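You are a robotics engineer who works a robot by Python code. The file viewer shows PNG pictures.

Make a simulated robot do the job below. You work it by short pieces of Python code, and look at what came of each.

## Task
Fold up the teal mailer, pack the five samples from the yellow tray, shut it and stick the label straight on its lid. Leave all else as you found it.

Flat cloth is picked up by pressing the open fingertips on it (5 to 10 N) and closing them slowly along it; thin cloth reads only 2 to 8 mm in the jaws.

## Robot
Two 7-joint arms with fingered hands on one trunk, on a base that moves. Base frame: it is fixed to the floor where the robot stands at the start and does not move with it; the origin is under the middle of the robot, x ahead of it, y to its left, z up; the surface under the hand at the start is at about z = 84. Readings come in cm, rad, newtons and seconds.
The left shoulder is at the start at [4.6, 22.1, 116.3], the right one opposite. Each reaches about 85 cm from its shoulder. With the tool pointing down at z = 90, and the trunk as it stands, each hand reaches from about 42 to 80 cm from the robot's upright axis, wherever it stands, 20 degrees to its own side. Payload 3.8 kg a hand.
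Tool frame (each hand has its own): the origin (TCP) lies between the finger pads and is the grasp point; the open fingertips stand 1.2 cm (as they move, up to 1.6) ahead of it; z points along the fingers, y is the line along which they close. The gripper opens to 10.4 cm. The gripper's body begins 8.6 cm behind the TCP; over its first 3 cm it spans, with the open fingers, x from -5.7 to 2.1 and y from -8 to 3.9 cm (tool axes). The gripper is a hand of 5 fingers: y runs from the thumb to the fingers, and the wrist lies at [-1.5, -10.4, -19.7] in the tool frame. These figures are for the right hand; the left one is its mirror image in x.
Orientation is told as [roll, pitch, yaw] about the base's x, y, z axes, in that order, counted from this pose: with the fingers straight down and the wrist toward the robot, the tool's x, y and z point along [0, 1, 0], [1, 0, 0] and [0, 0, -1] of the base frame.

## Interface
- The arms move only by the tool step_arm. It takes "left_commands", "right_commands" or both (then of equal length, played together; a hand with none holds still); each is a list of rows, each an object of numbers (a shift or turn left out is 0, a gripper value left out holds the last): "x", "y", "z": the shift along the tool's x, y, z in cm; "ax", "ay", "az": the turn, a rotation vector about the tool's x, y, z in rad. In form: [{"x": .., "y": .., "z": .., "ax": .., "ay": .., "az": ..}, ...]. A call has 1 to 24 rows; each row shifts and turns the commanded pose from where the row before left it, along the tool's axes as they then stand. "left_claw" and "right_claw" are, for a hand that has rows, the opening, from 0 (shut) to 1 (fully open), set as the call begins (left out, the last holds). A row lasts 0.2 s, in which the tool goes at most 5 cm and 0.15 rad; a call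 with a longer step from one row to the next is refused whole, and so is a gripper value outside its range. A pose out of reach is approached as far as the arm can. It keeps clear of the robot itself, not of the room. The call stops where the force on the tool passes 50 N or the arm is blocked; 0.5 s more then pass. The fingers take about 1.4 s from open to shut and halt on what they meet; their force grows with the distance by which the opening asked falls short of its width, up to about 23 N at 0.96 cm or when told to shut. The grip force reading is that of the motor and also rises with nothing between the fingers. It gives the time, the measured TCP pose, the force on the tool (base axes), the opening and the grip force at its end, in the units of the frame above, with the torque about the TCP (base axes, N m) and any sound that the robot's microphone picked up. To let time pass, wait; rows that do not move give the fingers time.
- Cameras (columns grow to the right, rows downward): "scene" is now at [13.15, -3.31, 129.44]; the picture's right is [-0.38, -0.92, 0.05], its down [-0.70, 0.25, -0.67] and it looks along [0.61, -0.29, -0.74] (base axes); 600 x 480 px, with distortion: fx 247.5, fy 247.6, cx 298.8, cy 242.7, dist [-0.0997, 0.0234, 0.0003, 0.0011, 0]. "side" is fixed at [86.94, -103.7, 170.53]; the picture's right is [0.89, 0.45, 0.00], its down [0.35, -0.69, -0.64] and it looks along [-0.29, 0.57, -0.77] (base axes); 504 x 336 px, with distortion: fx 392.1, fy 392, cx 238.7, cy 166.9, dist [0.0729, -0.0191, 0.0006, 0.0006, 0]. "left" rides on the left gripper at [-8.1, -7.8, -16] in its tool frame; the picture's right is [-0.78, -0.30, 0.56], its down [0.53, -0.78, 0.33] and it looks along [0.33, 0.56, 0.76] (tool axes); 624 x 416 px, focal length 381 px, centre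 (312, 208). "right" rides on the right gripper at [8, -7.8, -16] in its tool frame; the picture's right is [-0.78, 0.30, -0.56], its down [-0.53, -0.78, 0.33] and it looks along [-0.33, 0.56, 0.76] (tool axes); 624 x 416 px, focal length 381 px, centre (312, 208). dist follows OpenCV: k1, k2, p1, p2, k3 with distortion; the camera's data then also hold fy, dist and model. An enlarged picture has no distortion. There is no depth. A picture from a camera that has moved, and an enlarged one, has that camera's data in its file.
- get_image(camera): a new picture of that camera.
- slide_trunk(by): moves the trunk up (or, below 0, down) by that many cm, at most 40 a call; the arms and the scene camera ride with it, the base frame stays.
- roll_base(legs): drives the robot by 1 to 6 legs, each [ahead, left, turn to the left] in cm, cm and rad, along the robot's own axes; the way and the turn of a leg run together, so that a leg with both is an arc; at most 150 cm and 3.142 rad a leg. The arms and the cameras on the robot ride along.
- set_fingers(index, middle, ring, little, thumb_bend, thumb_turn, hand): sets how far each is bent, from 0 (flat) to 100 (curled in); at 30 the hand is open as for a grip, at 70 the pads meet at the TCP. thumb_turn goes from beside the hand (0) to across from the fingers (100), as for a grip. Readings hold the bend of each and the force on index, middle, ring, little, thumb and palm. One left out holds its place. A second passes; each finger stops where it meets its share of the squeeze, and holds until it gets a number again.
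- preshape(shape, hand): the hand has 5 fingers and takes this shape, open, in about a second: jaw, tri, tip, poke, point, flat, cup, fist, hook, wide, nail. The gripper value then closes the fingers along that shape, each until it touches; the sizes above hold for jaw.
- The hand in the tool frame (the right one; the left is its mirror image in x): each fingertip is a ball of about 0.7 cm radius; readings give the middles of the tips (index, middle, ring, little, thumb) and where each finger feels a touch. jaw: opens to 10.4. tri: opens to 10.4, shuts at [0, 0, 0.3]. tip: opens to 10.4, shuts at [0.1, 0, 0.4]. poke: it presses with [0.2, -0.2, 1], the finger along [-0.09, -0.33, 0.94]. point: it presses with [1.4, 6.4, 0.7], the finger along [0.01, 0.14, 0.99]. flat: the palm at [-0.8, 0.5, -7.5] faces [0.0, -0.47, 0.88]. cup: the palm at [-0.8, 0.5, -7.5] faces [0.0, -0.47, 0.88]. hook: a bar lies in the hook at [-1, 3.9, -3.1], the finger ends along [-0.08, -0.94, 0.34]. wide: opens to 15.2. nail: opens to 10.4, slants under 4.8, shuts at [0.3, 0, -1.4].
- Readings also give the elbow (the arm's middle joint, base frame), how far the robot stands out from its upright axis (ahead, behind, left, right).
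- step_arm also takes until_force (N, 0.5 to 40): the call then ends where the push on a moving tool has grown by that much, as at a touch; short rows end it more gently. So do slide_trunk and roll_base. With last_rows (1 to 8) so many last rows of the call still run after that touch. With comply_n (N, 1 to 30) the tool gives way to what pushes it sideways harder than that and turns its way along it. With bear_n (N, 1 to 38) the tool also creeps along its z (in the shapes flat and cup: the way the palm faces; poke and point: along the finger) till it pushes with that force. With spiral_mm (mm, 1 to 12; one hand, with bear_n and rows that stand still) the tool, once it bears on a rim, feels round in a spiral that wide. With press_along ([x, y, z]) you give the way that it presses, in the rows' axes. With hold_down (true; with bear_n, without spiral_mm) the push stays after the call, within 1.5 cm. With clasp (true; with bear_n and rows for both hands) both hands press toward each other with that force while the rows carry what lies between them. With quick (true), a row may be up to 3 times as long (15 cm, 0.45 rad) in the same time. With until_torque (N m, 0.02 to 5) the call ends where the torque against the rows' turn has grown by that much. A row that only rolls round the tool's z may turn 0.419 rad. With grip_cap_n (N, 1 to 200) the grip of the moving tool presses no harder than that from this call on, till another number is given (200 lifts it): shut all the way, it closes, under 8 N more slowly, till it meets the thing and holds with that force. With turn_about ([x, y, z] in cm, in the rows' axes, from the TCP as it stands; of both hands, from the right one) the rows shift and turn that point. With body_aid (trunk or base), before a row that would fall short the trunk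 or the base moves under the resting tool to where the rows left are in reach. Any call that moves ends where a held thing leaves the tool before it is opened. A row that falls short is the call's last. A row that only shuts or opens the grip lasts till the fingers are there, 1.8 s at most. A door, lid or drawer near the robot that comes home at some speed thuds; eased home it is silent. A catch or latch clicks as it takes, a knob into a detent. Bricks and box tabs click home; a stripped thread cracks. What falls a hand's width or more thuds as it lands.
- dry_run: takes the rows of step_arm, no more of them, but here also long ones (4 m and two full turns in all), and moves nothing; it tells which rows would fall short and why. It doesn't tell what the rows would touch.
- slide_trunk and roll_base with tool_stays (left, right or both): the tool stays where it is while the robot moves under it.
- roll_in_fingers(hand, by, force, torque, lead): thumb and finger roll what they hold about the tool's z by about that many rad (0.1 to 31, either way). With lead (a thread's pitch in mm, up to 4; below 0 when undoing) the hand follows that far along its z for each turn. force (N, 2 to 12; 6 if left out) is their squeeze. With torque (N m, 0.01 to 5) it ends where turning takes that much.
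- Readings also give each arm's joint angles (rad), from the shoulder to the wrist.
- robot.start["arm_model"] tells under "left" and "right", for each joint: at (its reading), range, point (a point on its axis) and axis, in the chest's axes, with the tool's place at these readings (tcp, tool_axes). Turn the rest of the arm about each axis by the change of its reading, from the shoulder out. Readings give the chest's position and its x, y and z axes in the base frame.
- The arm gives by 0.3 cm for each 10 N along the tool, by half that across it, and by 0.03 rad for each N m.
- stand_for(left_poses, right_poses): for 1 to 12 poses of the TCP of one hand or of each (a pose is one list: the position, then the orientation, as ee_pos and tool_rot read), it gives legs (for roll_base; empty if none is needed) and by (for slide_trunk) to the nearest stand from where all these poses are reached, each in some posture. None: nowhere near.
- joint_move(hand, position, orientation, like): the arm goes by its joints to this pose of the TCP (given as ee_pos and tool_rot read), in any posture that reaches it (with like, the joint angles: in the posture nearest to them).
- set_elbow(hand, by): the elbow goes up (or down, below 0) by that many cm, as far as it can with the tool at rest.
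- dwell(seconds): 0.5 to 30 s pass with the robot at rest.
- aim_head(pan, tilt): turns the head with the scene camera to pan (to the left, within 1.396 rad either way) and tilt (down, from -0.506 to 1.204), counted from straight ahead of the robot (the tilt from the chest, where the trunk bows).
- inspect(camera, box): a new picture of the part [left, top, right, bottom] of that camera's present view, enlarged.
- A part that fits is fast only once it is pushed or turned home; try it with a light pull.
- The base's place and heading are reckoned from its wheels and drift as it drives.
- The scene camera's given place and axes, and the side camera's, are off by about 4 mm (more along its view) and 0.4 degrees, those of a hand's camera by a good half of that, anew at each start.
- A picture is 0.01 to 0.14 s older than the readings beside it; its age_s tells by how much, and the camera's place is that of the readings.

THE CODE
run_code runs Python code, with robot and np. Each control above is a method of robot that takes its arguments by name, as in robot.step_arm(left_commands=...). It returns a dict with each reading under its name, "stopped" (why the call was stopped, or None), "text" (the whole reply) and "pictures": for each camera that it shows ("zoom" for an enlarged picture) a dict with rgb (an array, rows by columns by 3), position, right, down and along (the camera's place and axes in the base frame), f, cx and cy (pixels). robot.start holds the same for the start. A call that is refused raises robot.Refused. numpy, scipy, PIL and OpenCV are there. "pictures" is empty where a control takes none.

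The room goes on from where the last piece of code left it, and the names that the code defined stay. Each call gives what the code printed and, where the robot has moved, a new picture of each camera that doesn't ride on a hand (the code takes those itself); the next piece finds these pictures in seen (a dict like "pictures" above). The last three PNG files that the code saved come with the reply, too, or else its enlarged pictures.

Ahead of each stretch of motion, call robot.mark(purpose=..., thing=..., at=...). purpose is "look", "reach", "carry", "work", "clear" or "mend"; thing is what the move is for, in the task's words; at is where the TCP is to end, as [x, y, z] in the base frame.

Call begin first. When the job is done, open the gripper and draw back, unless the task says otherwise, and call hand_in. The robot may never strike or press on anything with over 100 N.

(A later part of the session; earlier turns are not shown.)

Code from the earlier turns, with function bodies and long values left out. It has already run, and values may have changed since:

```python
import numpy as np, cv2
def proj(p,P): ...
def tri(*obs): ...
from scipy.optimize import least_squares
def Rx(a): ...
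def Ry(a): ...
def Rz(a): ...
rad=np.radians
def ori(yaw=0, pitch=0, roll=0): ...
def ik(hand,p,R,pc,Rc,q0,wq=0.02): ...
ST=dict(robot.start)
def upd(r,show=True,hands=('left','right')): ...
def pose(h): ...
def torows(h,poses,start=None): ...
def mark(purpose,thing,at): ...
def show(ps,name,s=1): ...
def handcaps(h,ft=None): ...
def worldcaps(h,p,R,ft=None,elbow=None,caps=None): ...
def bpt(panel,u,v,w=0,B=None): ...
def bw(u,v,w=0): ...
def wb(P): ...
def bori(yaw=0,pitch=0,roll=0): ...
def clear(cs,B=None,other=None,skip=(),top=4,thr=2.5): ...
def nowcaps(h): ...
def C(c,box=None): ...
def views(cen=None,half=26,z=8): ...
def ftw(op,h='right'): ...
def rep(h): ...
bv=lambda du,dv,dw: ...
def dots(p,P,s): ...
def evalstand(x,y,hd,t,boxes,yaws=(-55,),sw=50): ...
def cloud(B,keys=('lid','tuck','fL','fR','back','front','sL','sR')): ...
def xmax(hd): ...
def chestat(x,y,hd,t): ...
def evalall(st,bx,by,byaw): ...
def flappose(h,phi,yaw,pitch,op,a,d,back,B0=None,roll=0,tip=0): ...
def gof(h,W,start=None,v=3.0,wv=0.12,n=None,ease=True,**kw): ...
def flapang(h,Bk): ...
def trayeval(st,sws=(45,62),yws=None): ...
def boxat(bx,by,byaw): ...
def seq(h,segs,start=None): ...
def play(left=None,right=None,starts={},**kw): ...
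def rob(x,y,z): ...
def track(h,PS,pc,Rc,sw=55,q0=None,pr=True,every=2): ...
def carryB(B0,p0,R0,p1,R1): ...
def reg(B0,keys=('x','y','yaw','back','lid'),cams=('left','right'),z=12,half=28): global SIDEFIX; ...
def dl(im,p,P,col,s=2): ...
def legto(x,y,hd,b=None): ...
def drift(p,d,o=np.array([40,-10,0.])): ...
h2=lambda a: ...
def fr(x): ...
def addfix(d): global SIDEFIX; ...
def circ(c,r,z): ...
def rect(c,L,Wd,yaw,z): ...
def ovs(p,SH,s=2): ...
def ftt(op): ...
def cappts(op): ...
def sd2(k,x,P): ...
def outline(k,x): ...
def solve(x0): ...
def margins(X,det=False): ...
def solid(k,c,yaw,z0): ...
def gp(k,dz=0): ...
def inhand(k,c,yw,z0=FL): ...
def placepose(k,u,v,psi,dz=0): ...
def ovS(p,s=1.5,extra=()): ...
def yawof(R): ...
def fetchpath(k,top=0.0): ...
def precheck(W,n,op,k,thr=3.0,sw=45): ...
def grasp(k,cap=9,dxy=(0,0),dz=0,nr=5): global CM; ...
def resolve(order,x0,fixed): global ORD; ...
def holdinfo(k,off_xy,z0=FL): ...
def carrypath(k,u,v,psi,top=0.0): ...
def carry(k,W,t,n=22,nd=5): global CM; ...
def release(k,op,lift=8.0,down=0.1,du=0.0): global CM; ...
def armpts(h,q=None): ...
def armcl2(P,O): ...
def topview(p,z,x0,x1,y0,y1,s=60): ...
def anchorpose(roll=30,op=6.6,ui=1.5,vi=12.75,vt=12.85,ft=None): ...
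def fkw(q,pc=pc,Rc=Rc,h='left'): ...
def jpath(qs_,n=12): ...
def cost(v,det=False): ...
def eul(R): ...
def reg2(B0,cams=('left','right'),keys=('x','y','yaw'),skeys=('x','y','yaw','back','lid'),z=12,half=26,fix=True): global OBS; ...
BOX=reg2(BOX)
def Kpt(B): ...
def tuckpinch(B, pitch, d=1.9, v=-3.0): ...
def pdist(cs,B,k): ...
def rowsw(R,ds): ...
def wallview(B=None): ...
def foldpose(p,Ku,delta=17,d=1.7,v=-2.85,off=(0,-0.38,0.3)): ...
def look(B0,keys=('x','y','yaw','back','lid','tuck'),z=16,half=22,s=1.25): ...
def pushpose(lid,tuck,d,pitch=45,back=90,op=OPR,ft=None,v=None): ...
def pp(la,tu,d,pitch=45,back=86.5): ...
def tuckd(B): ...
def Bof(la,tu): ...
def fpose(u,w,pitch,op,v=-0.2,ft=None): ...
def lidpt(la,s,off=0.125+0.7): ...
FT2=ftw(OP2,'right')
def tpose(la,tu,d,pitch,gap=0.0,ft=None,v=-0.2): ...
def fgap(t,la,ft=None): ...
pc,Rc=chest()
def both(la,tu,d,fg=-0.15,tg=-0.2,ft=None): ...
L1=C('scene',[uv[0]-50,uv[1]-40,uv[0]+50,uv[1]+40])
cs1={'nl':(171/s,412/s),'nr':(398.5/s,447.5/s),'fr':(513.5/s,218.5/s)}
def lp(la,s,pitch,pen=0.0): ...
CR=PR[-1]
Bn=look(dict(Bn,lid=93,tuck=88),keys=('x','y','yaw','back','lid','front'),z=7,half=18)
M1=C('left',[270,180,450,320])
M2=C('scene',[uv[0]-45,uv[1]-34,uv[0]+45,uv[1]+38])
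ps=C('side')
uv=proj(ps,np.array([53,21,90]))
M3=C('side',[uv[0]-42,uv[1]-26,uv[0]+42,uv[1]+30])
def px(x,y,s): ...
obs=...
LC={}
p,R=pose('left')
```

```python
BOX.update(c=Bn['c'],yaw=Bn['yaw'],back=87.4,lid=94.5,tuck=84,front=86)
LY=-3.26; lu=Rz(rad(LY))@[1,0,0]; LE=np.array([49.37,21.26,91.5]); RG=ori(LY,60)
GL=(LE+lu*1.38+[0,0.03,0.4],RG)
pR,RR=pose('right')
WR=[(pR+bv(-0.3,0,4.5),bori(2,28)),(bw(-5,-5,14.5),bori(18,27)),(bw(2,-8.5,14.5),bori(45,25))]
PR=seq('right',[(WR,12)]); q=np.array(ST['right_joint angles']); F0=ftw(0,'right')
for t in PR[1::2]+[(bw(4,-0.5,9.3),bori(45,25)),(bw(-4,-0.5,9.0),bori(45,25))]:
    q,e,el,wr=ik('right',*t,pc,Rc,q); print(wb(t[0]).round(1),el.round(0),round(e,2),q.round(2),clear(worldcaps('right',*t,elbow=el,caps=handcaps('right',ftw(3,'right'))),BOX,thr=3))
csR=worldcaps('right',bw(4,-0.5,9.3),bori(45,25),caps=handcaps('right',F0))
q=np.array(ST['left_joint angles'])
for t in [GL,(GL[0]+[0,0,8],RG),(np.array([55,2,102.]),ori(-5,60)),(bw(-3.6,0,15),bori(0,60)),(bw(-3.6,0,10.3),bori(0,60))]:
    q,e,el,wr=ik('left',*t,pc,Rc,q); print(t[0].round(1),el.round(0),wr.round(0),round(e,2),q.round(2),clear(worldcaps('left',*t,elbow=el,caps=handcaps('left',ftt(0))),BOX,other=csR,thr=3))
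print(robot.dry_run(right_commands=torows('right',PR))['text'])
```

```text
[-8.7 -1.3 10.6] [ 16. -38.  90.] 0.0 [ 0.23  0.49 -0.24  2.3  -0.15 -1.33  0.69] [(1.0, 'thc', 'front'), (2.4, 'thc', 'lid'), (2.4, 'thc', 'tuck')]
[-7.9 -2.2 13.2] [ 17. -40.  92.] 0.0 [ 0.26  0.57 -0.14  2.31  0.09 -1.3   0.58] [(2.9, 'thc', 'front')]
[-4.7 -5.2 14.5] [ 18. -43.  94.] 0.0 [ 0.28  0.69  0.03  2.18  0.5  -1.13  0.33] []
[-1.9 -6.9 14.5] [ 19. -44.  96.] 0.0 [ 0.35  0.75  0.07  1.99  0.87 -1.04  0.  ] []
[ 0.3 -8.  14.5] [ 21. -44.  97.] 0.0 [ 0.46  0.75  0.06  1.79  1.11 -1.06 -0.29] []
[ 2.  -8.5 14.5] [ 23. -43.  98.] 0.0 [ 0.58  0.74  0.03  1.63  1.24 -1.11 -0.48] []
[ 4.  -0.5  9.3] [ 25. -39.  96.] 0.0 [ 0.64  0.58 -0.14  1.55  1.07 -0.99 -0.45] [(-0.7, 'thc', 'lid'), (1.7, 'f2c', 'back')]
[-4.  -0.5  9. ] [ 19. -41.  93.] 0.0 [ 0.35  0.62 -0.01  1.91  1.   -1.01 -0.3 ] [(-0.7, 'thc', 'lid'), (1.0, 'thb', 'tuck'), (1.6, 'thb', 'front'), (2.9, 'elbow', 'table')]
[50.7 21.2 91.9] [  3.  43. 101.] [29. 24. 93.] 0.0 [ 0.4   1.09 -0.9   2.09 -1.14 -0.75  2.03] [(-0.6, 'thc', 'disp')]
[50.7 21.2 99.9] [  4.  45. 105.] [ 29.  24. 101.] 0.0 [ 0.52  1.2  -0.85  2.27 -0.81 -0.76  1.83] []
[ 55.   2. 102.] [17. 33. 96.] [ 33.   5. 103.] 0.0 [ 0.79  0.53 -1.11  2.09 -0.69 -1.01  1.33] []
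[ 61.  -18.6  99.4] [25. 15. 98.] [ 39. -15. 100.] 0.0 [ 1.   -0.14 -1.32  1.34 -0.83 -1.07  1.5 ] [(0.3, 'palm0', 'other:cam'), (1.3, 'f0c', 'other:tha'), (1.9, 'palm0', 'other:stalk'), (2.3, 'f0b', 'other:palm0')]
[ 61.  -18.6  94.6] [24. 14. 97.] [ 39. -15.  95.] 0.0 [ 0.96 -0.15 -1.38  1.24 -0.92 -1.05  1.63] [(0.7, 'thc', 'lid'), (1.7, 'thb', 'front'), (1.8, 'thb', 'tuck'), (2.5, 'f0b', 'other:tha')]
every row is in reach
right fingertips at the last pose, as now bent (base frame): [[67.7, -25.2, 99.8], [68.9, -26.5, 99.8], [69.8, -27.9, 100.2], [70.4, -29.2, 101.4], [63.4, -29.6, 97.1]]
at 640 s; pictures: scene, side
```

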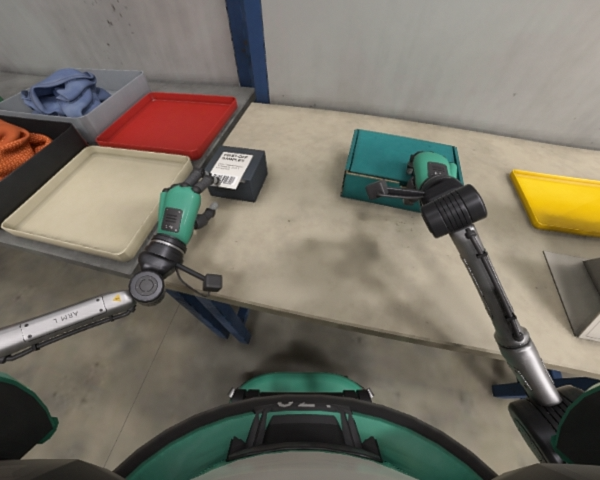

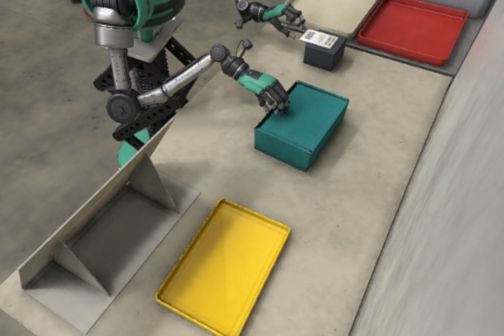

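```python
WR=[(pR+bv(-0.3,0,4.5),bori(2,28)),(bw(-5,-6,14.8),bori(22,24)),(bw(2,-12,14.5),bori(62,14))]
PR=seq('right',[(WR,14)]); q=np.array(ST['right_joint angles'])
for t in PR[3::2]:
    q,e,el,wr=ik('right',*t,pc,Rc,q); print(wb(t[0]).round(1),el.round(0),round(e,2),q.round(2),clear(worldcaps('right',*t,elbow=el,caps=handcaps('right',FT2)),BOX,thr=6))
PL=seq('left',[(None,5),([GL],9)])
mark('reach','label',GL[0])
r=play(left=PL,right=PR); CR=PR[-1]; CL=PL[-1]
Bn=look(dict(Bn,lid=94,tuck=84),keys=('x','y','yaw','back','lid','front'),z=7,half=18); print('edge',wb(bpt('lid',33.05,0,0,Bn)).round(2))
M1=C('left',[220,170,430,330]); ps=C('side'); uv=proj(ps,np.array([53,21,90])); M3=C('side',[uv[0]-42,uv[1]-26,uv[0]+42,uv[1]+30]); show([M1,M3],'b.png',1.2)
```

```text
[-7.9 -2.4 13.3] [ 17. -40.  92.] 0.0 [ 0.28  0.59 -0.13  2.31  0.15 -1.3   0.56] [(3.0, 'thc', 'front'), (4.0, 'thc', 'lid'), (4.1, 'thc', 'tuck')]
[-5.1 -5.8 14.8] [ 18. -43.  95.] 0.0 [ 0.3   0.71  0.06  2.17  0.6  -1.18  0.27] [(4.2, 'thc', 'front'), (4.5, 'thc', 'lid'), (4.6, 'thc', 'tuck')]
[-2.8 -8.2 14.8] [ 20. -44.  97.] 0.0 [ 0.4   0.76  0.1   1.95  0.97 -1.17 -0.11] [(4.4, 'thc', 'pR'), (4.5, 'thc', 'iR'), (4.6, 'thc', 'lid'), (4.8, 'thc', 'sR')]
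[ -0.7 -10.1  14.7] [ 23. -44.  98.] 0.0 [ 0.57  0.77  0.07  1.7   1.2  -1.28 -0.44] [(4.1, 'thc', 'pR'), (4.2, 'thc', 'iR'), (4.2, 'thc', 'sR'), (4.6, 'thc', 'efR')]
[  0.9 -11.3  14.6] [ 26. -43. 100.] 0.0 [ 0.73  0.75  0.01  1.47  1.31 -1.4  -0.67] [(4.3, 'forearm', 'card'), (4.3, 'thc', 'pR'), (4.3, 'thc', 'sR'), (4.6, 'thc', 'iR')]
[  2.  -12.   14.5] [ 28. -42. 102.] 0.0 [ 0.88  0.73 -0.05  1.28  1.35 -1.49 -0.83] [(3.8, 'forearm', 'card'), (4.5, 'thc', 'pR'), (4.6, 'thc', 'sR'), (4.9, 'thc', 'iR')]
t 643.0 stopped: None {"left joints allow a turn about the tool's z of": [1.222, -3.142], "right joints allow a turn about the tool's z of": [3.491, -0.873]}
  left [50.74, 21.37, 92.05] [ -0.3 -60.2  -2.6] F [-0.2, 1.1, 1.1] w 3.62 ff [0.0, 0.1, 0.0, 0.1, 0.1, 0.0] elb [  3.  43. 101.]
  right [65.26, -31.09, 98.65] [  0.5 -14.3  56.5] F [-0.3, 0.3, -0.6] w 5.21 ff [0.0, 0.1, 0.1, 0.0, 0.1, 0.0] elb [ 28. -44. 103.]
{'x': 64.58, 'y': -18.92, 'yaw': -6.22, 'back': 87.23, 'lid': 96.73, 'front': 86.78} n 729 med 0.057
edge [-7.59  0.05  7.06]
at 643 s; pictures: scene, side, a.png, c.png, b.png
```

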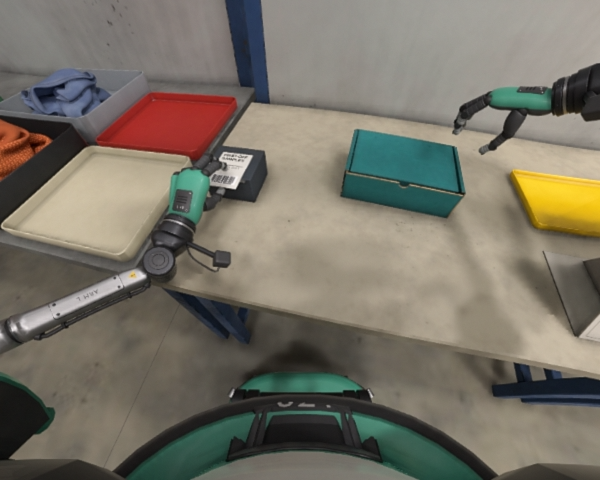

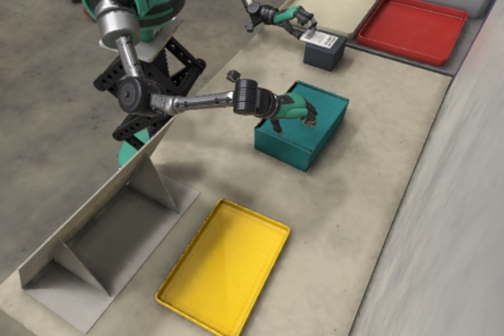

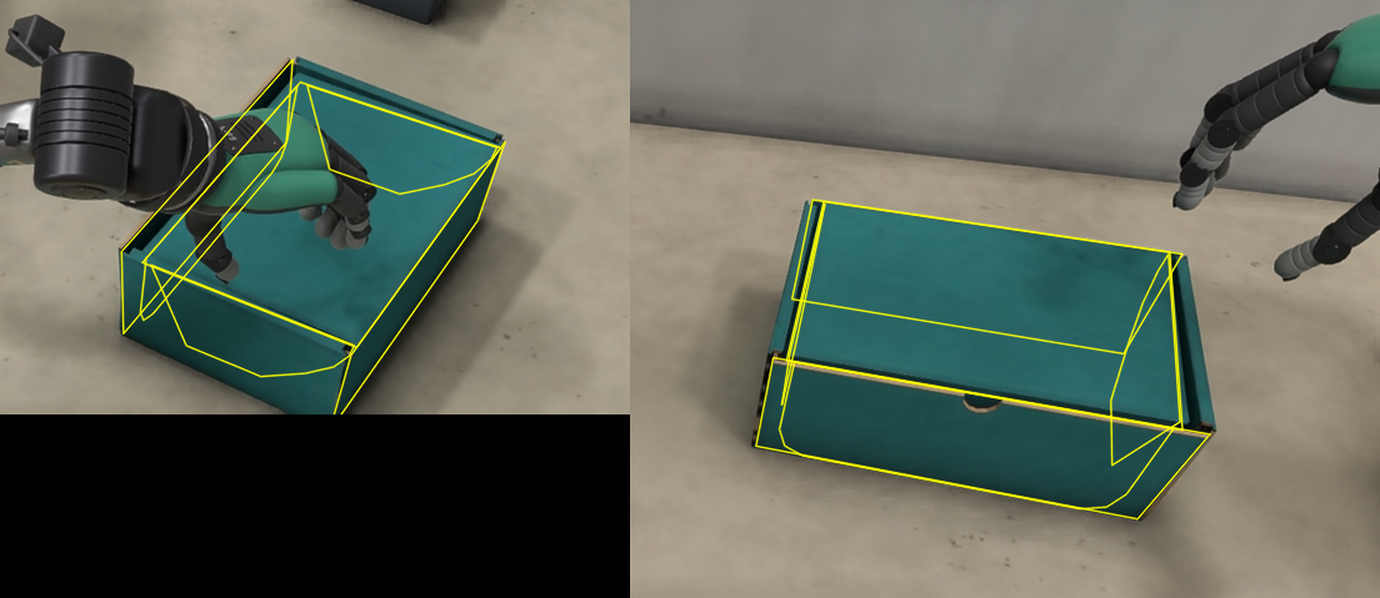

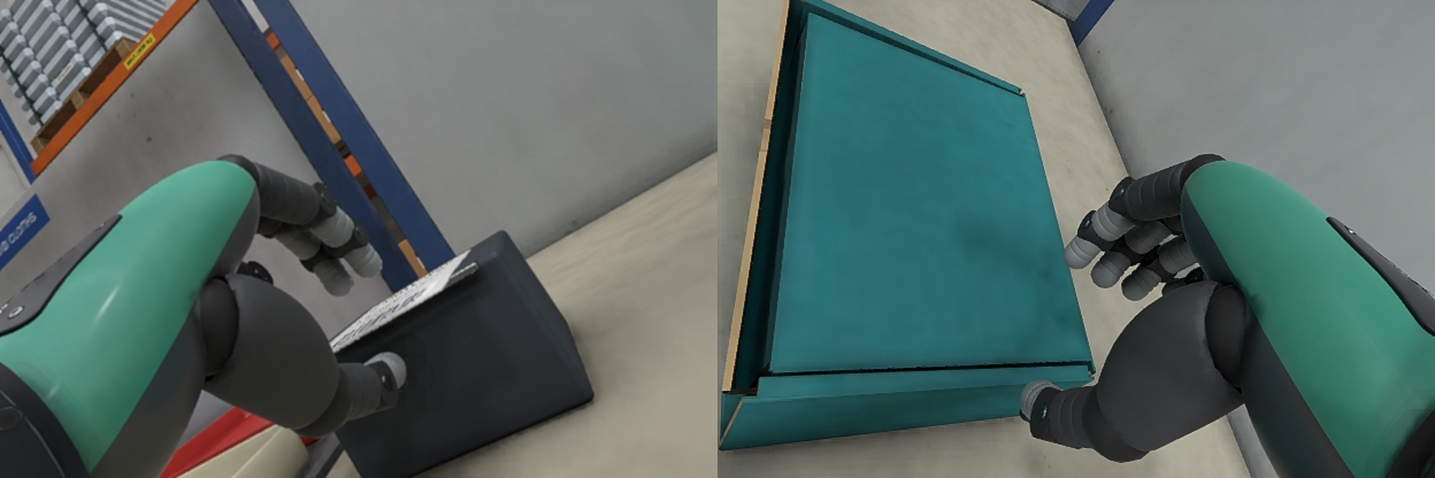

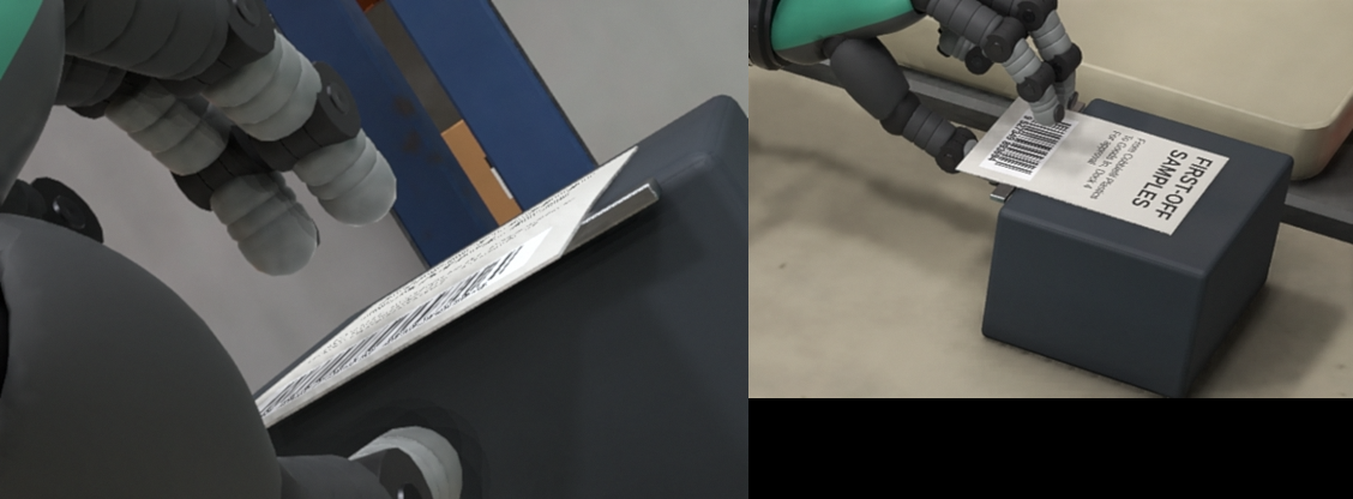

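```python
mark('reach','label',GL[0])
r=upd(robot.step_arm(left_commands=rowsw(CL[1],[[0,-0.05,-0.1],[0,-0.05,-0.1]]+[[0,0,0]]*4),left_claw=0,grip_cap_n=6),hands=('left',))
CL=(CL[0]+[0,-0.1,-0.2],CL[1]); print(r['left_fingertips'],r['left_grasp_force'])
def lview():
    p=pose('left')[0]; M1=C('left',[220,170,460,330]); ps=C('side'); uv=proj(ps,p+[4,0,-1]); M3=C('side',[uv[0]-42,max(uv[1]-26,0),uv[0]+42,max(uv[1]-26,0)+56])
    ps=C('scene'); uv=proj(ps,p+[4,0,-1]); M2=C('scene',[uv[0]-50,uv[1]-40,uv[0]+50,uv[1]+40]); show([M1,M3],'a.png',1.25); show([M2],'b.png',1.3); return M1,M2,M3
M1,M2,M3=lview()
```

```text
t 644.7 stopped: None {'left_mean force': [-0.45, 0.07, 0.35], 'left_touch': [[-0.91, 0.19, 0.68], [0.88, 0.2, 0.64], None, None, [-0.14, -0.84, -1.11]], 'right_mean force': [0.17, 0.22, 0.16], "left joints allow a turn about the tool's z of": [1.222, -3.142]}
  left [50.68, 21.06, 91.84] [ -0.2 -60.3  -2.6] F [0.6, 0.1, 1.8] w 0.0 ff [2.0, 1.3, 0.0, 0.0, 1.5, 0.0] elb [  4.  44. 101.]
[[-0.82, 0.67, 0.49], [0.92, 0.74, 0.53], [2.52, -0.77, -5.48], [3.57, -0.85, -6.09], [-0.06, -0.92, 0.29]] 5.3
at 645 s; pictures: scene, side, a.png, b.png
```

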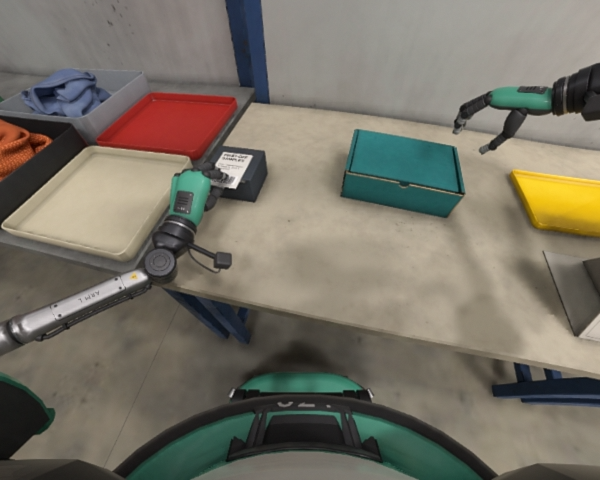

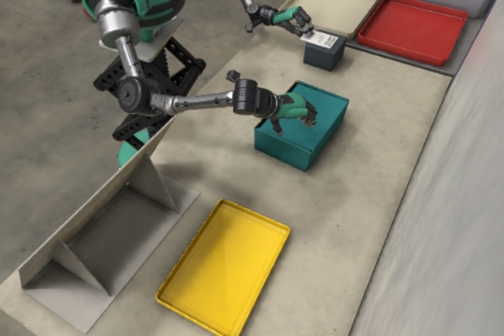

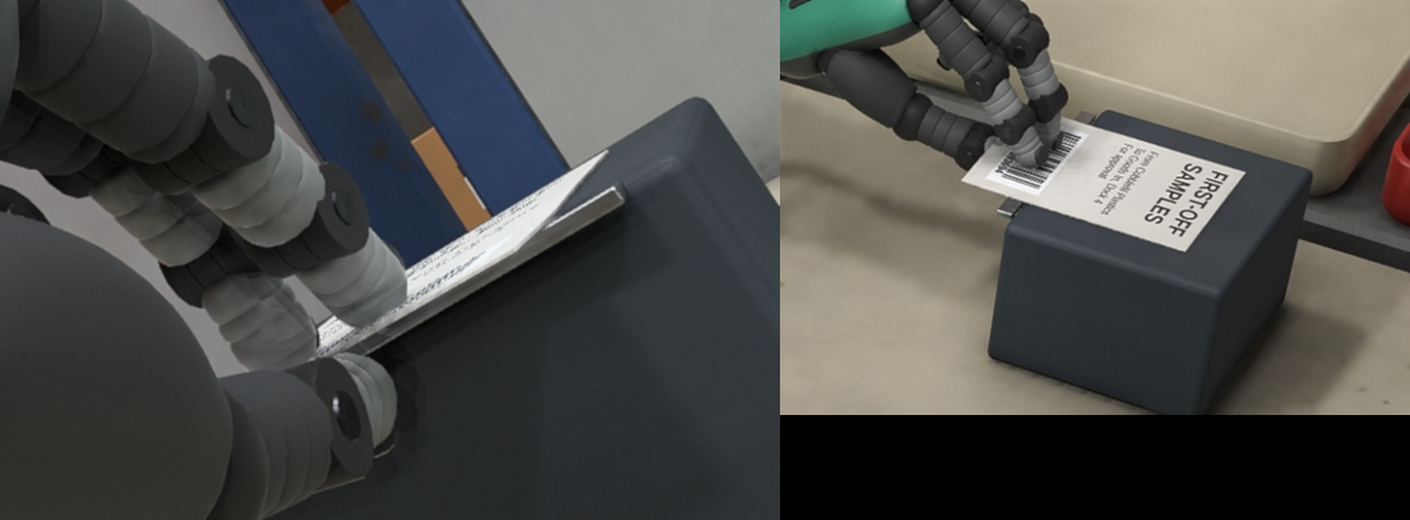

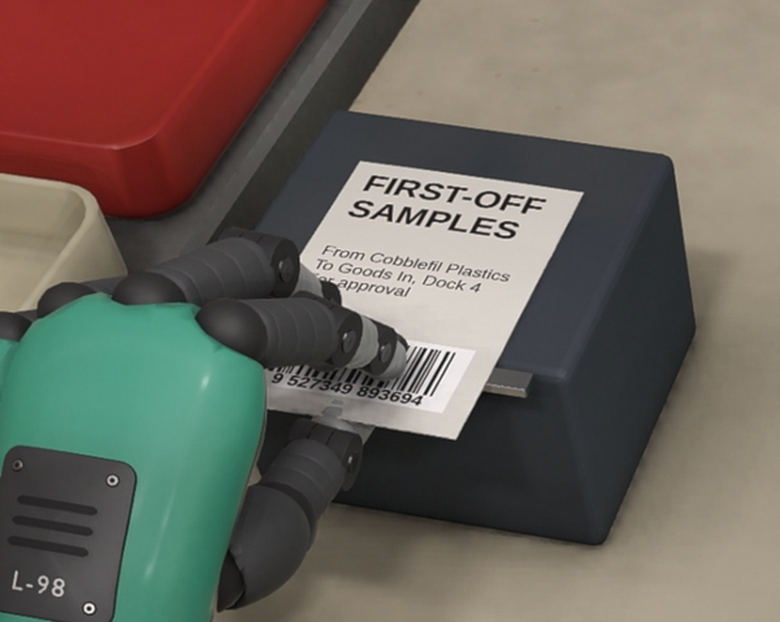

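```python
ds=[-lu*0.1+[0,0,0.4],-lu*0.15+[0,0,0.55],-lu*0.2+[0,0,0.6],-lu*0.25+[0,0,0.7],-lu*0.3+[0,0,0.75]]
mark('carry','label',CL[0]+np.sum(ds,0))
r=upd(robot.step_arm(left_commands=rowsw(CL[1],ds),until_force=7),hands=('left',))
CL=(CL[0]+np.sum(ds,0),CL[1]) if not r['stopped'] else pose('left'); print(r['left_fingertips'],r['left_grasp_force'])
M1,M2,M3=lview()
```

```text
t 646.3 stopped: None {'left_touch': [[-0.79, 0.03, 0.33], [0.95, -0.07, 0.29], None, None, [0.0, -0.11, 0.35]], "left joints allow a turn about the tool's z of": [0.873, -2.967]}
  left [49.59, 21.22, 94.55] [ -0.4 -60.1  -2.6] F [-0.3, 0.1, 0.0] w 0.0 ff [2.2, 1.8, 0.1, 0.1, 4.5, 0.1] elb [  3.  44. 103.]
[[-0.82, 0.43, 0.3], [0.89, 0.62, 0.32], [2.52, -0.47, -6.45], [3.66, -0.63, -7.08], [0.02, -0.64, 0.3]] 6.3
at 646 s; pictures: scene, side, a.png, b.png
```

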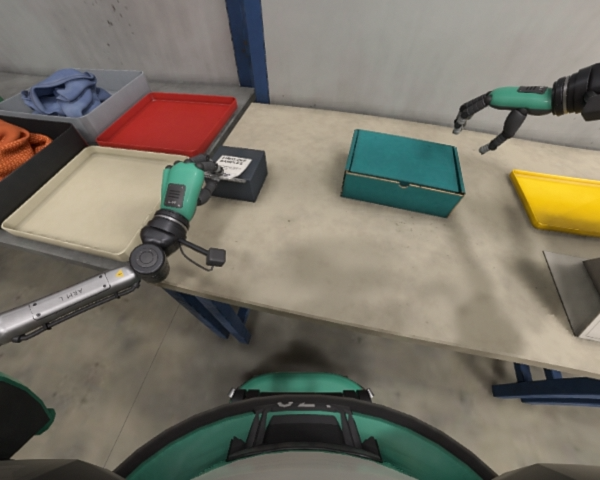

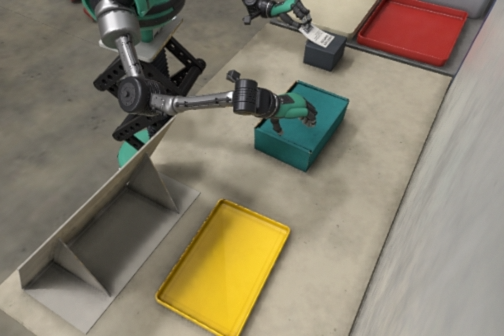

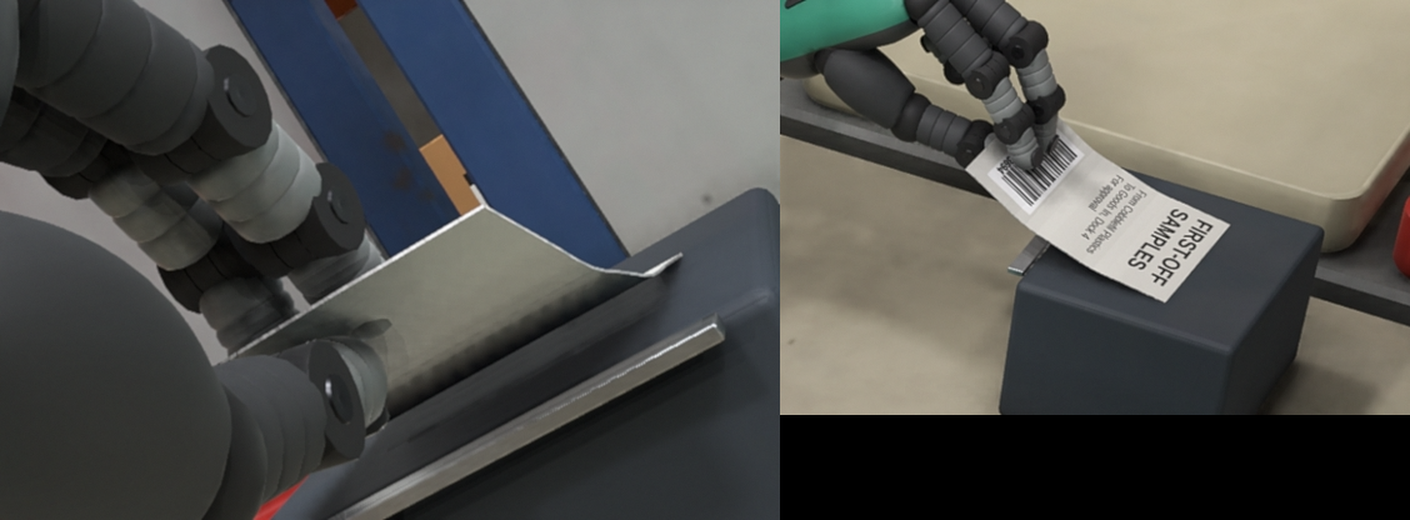

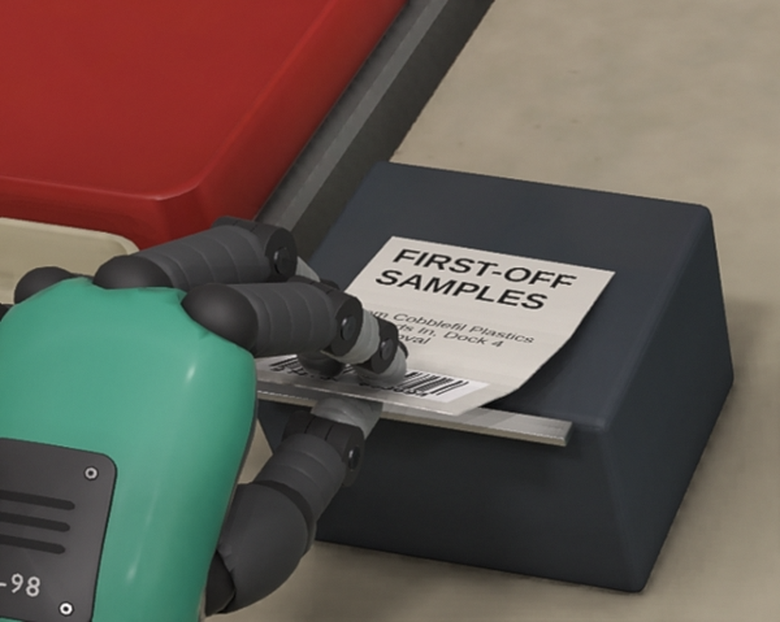

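```python
BOX.update(c=Bn['c'],yaw=Bn['yaw'],back=87.3,lid=95,front=86.5)
HV_=(bw(-3.6,0,17.2),bori(0,60))
WL=[(CL[0]+[-0.3,-1.5,5.0],RG),(np.array([51.5,12,102.5]),ori(-4,60)),(np.array([57,-6,102.5]),ori(-5.5,60)),HV_]
PL=seq('left',[(WL,20)],start=CL); q=np.array(ST['left_joint angles']); ok=True
for t in PL[::2]+[PL[-1]]:
    q,e,el,wr=ik('left',*t,pc,Rc,q); c_=clear(worldcaps('left',*t,elbow=el,caps=handcaps('left',ftt(0))),BOX,other=nowcaps('right'),thr=3); print(t[0].round(1),round(e,2),q.round(2),c_)
d=robot.dry_run(left_commands=torows('left',PL,start=CL))['text']; print(d)
if d.startswith('every row'):
    mark('carry','label',HV_[0]); r=play(left=PL,starts={'left':CL}); CL=PL[-1]
    def lv(z=12,half=12):
        V=views(cen=bw(0,0,z),half=half); H=[C('left'),C('right')]; show(V,'a.png',1.25); show(H,'c.png',1.15); return V+H
    PV=lv()
```

```text
[49.6 21.  96.4] 0.0 [ 0.4   1.17 -0.83  2.24 -0.97 -0.77  1.91] []
[49.4 19.9 99.5] 0.0 [ 0.45  1.18 -0.82  2.31 -0.83 -0.79  1.79] []
[ 50.   16.9 101.4] 0.0 [ 0.54  1.09 -0.86  2.34 -0.71 -0.83  1.63] []
[ 51.6  11.7 102.5] 0.0 [ 0.65  0.89 -0.94  2.3  -0.64 -0.91  1.44] []
[ 53.2   6.2 102.5] 0.0 [ 0.72  0.68 -1.03  2.21 -0.66 -0.98  1.34] []
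[ 55.    0.3 102.5] 0.0 [ 0.78  0.47 -1.09  2.07 -0.69 -1.02  1.28] []
[ 56.8  -5.3 102.5] 0.0 [ 0.86  0.29 -1.17  1.91 -0.72 -1.07  1.29] []
[ 58.3 -10.1 102.4] 0.0 [ 0.94  0.14 -1.23  1.75 -0.74 -1.09  1.34] []
[ 59.5 -14.  102. ] 0.0 [ 0.99  0.02 -1.28  1.59 -0.75 -1.1   1.38] []
[ 60.5 -17.1 101.7] 0.0 [ 1.03 -0.08 -1.31  1.45 -0.76 -1.1   1.44] []
[ 61.  -18.5 101.6] 0.0 [ 1.04 -0.13 -1.32  1.38 -0.77 -1.09  1.46] []
every row is in reach
left fingertips at the last pose, as now bent (base frame): [[61.4, -19.4, 101.8], [61.6, -17.8, 101.9], [55.4, -15.5, 104.3], [55.0, -14.2, 104.5], [60.9, -18.6, 100.8]]
t 650.8 stopped: None {'left_touch': [[-0.87, -0.09, 0.45], [0.97, -0.01, 0.35], None, None, [0.03, -0.08, 0.26]], "left joints allow a turn about the tool's z of": [1.92, -0.524]}
  left [60.99, -18.43, 101.61] [  0.2 -60.   -6.3] F [-0.2, 0.4, 0.1] w 0.0 ff [2.4, 2.1, 0.0, 0.1, 4.2, 0.0] elb [ 26.  16. 100.]
at 651 s; pictures: scene, side, a.png, c.png
```

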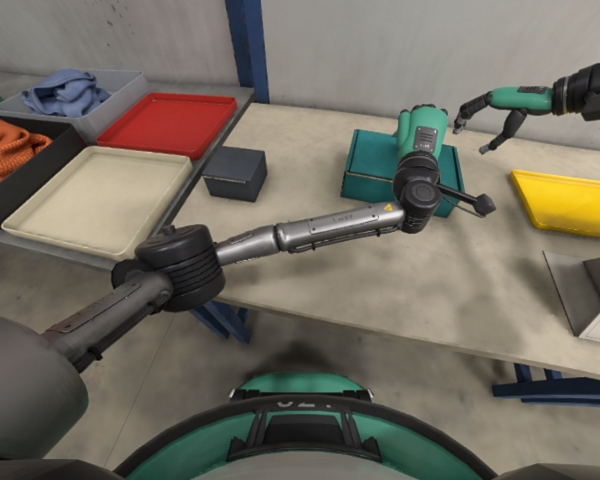

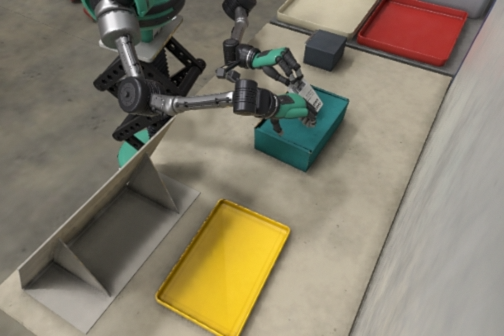

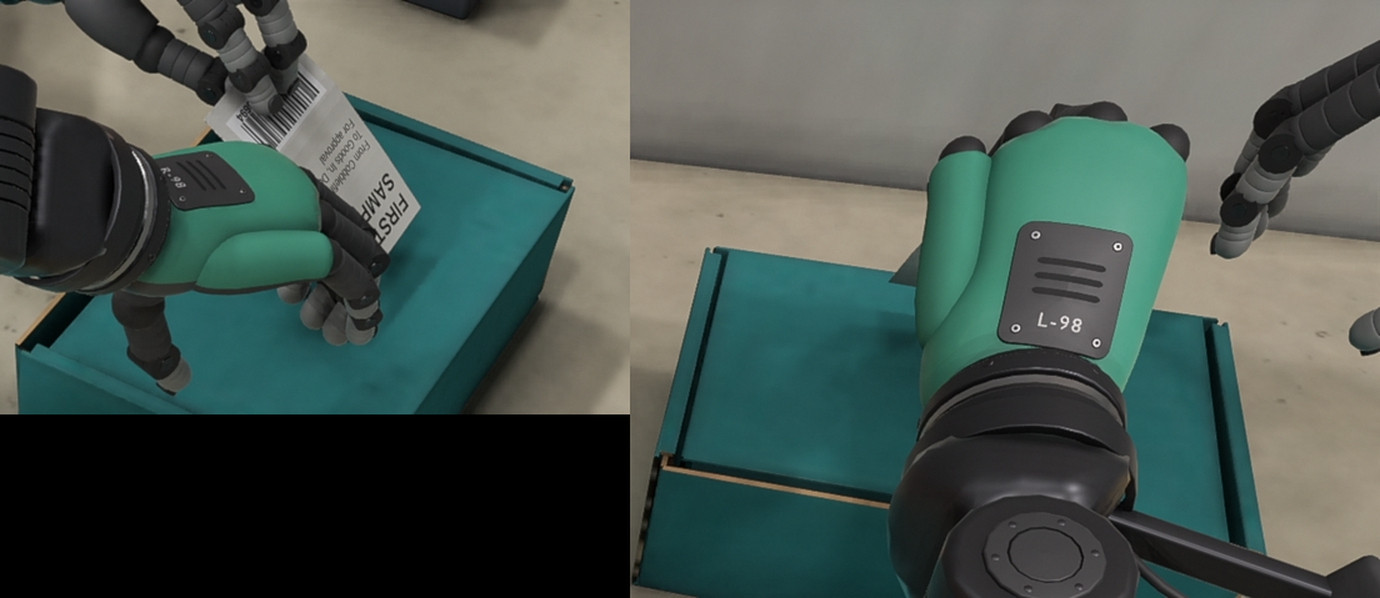

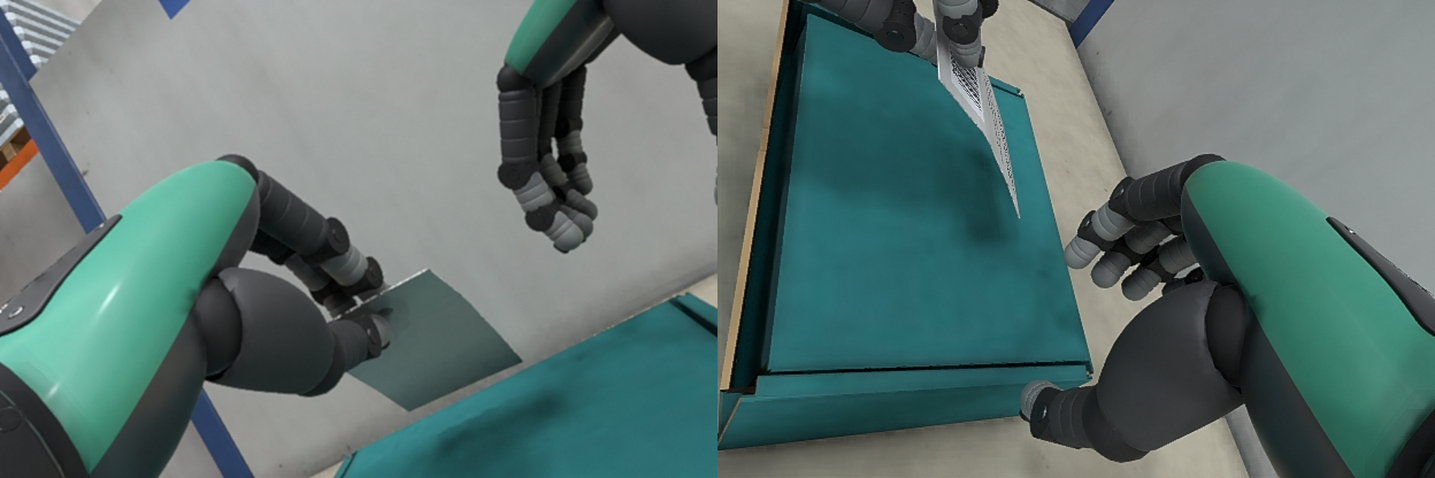

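```python
N1=C('left',[270,215,480,365]); N2=C('right',[130,20,330,200]); N3=PV[0]; N4=PV[1]
show([N1],'a.png',2); show([N2],'b.png',2); show([N3],'c.png',2); print(N1['rgb'].shape,N2['rgb'].shape,N3['rgb'].shape)
```

```text
(416, 624, 3) (416, 624, 3) (332, 504, 3)
at 651 s; pictures: a.png, b.png, c.png
```

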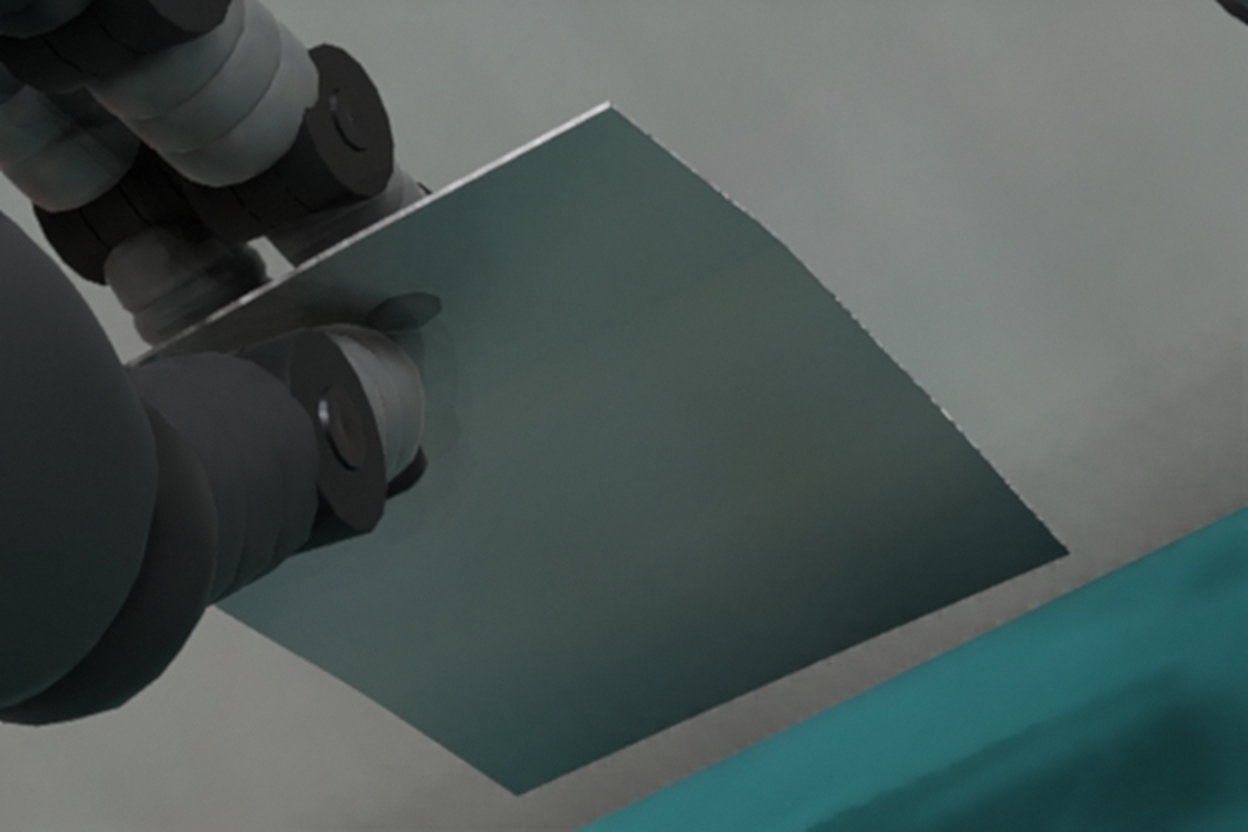

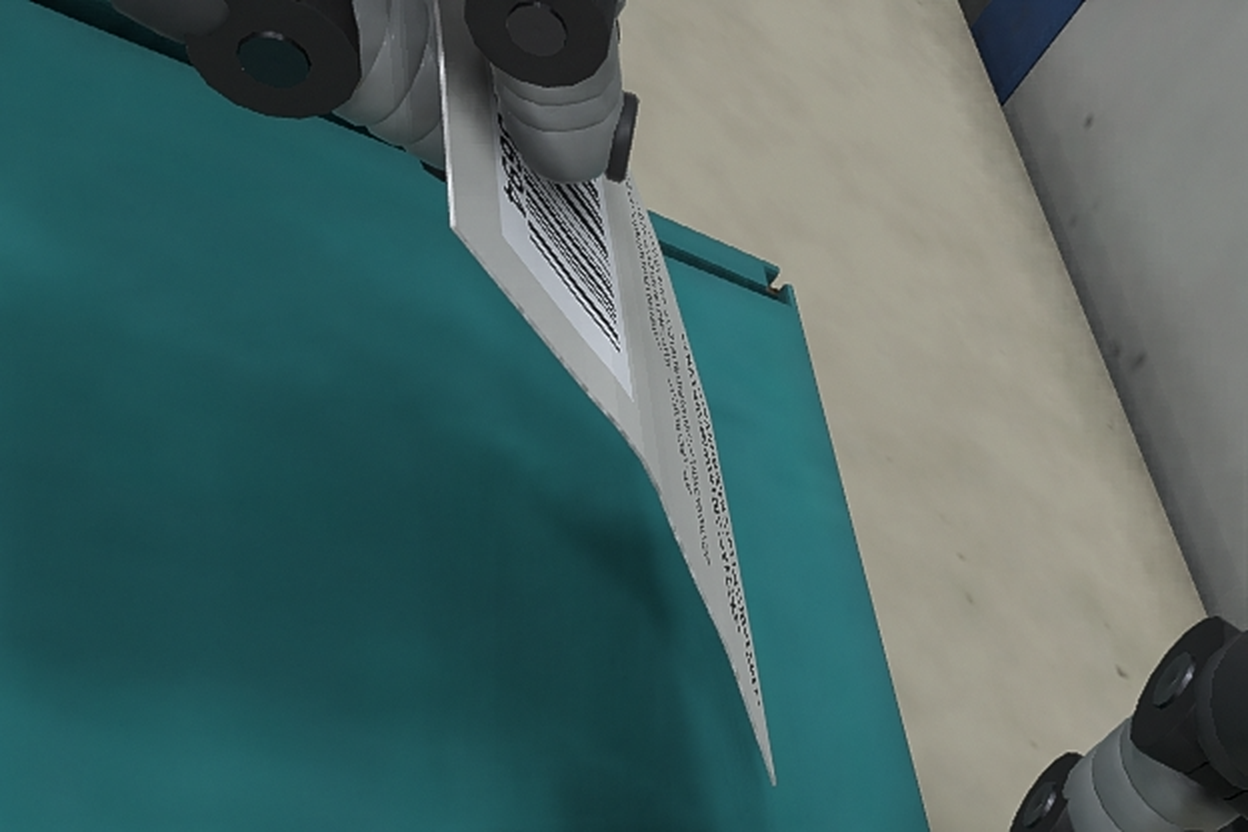

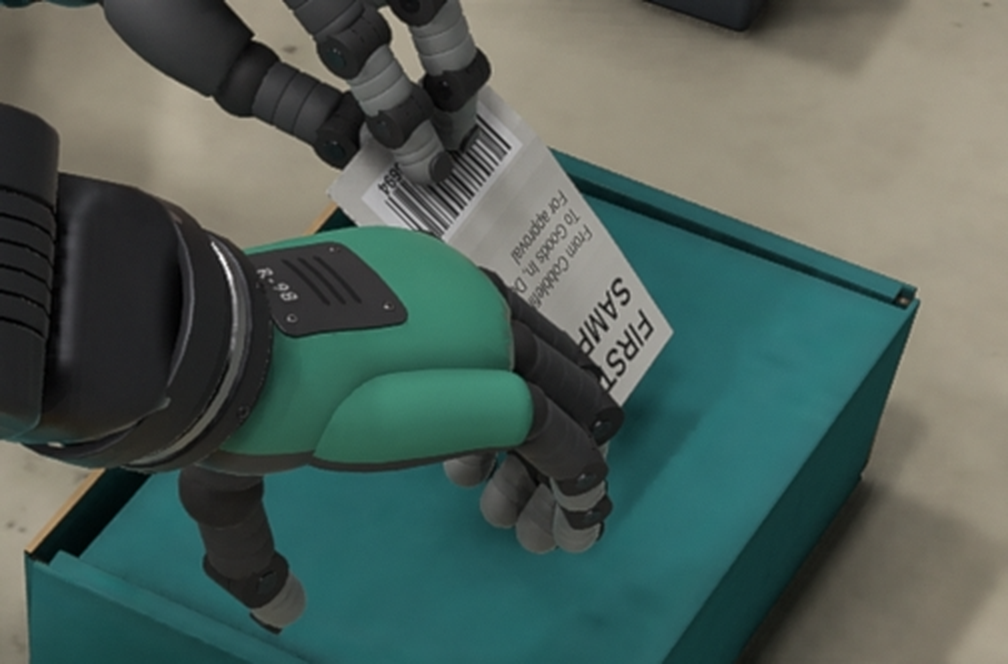

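```python
LW=7.63; LL=11.43/3
def labpts(x):
    # x: near-edge centre (u,v,w), yaw, pitch down, roll, hinge1, hinge2 (deg, down +)
    R=Rz(BOX['yaw'])@Rz(rad(x[3]))@Rx(rad(x[5]))@Ry(rad(x[4])); p=bw(*x[:3]); out={}
    for i in range(4):
        out['l%d'%i]=p+R@[0,LW/2,0]; out['r%d'%i]=p-R@[0,LW/2,0]
        if i<3:
            p=p+R@[LL,0,0]
            if i<2: R=R@Ry(rad(x[6+i]))
    return out
def fitlab(ob,x0,lines=()):
    def f(x):
        P=labpts(x); r=[]
        for p,k,uv in ob: r+=list((proj(p,P[k])-uv)*((P[k]-p['position'])@p['along'])/p['f'])
        for p,k1,k2,uv in lines:
            a,b=proj(p,P[k1]),proj(p,P[k2]); t=(b-a)/np.linalg.norm(b-a); d=np.array(uv)-a
            r.append((t[0]*d[1]-t[1]*d[0])*((P[k1]-p['position'])@p['along'])/p['f'])
        return np.r_[r,0.002*(x-x0)]
    s=least_squares(f,np.array(x0,float)); print('x',s.x.round(2),'res',s.fun[:-8].round(2)); return s.x
ob=[(N1,'r0',px(609,105,2)),(N1,'r3',px(1070,552,2)),(N1,'l3',px(518,796,2)),(N1,'r1',px(783,243,2)),
    (N2,'r0',px(453,230,2)),(N2,'r3',px(774,785,2)),(N2,'r1',px(641,457,2)),(N3,'r0',px(326,192,2)),(N3,'l3',px(674,332,2)),
    (N4,'l0',px(889-630,282,1.25))]
ln=[(N1,'r0','l0',px(140,360,2)),(N1,'l2','l3',px(400,720,2)),(N2,'r0','l0',px(437,10,2)),(N3,'r3','l3',px(624,405,2))]
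XL=fitlab(ob,np.array([-4.7,0,17.8,0,30,0,15,4]),ln)
print({k:wb(v).round(2).tolist() for k,v in labpts(XL).items()})
XL2=fitlab([o for o in ob if o[0] is N1],XL,[l for l in ln if l[0] is N1])
print(wb(pose('left')[0]).round(2))
# lid corners in the right camera
RC=PV[3]; show([C('right',[30,0,130,70]),C('right',[230,50,300,100])],'a.png',1); show([C('right',[10,290,110,360]),C('right',[270,290,340,340])],'b.png',1)
for k,P in {'fl':(33.05,11.8),'fr':(33.05,-11.8),'bl':(16.6,11.8),'br':(16.6,-11.8)}.items(): X=bpt('lid',*P,-0.125,Bn); print(k,wb(X).round(2),proj(RC,X).round(1))
```

```text
x [-4.73  0.47 17.05  1.89 29.83 -3.27 -7.92 43.07] res [-0.35  0.52 -0.26 -0.36  0.09  0.38 -0.34  0.27 -0.19 -0.18  0.2  -0.29 -0.03 -0.17  0.25  0.22 -0.24  0.46  1.22 -0.87  0.71  0.08  0.42  0.03]
{'l0': [-4.85, 4.28, 16.83], 'r0': [-4.6, -3.33, 17.27], 'l1': [-1.54, 4.28, 14.94], 'r1': [-1.29, -3.33, 15.38], 'l2': [1.99, 4.32, 13.52], 'r2': [2.24, -3.3, 13.96], 'l3': [3.61, 4.17, 10.08], 'r3': [3.86, -3.44, 10.51]}
x [-4.53 -0.09 17.71  0.96 33.58  2.54  9.96  3.79] res [-0.   -0.02  0.01  0.   -0.01  0.   -0.01  0.01  0.02  0.01]
[-3.62  0.1  17.26]
fl [-7.62 11.8   7.18] [82.5 17.6]
fr [ -7.62 -11.8    7.18] [ 47.1 323.8]
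bl [ 8.79 11.8   8.32] [269.3  85.3]
br [  8.79 -11.8    8.32] [326.3 311.7]
at 651 s; pictures: a.png, b.png
```

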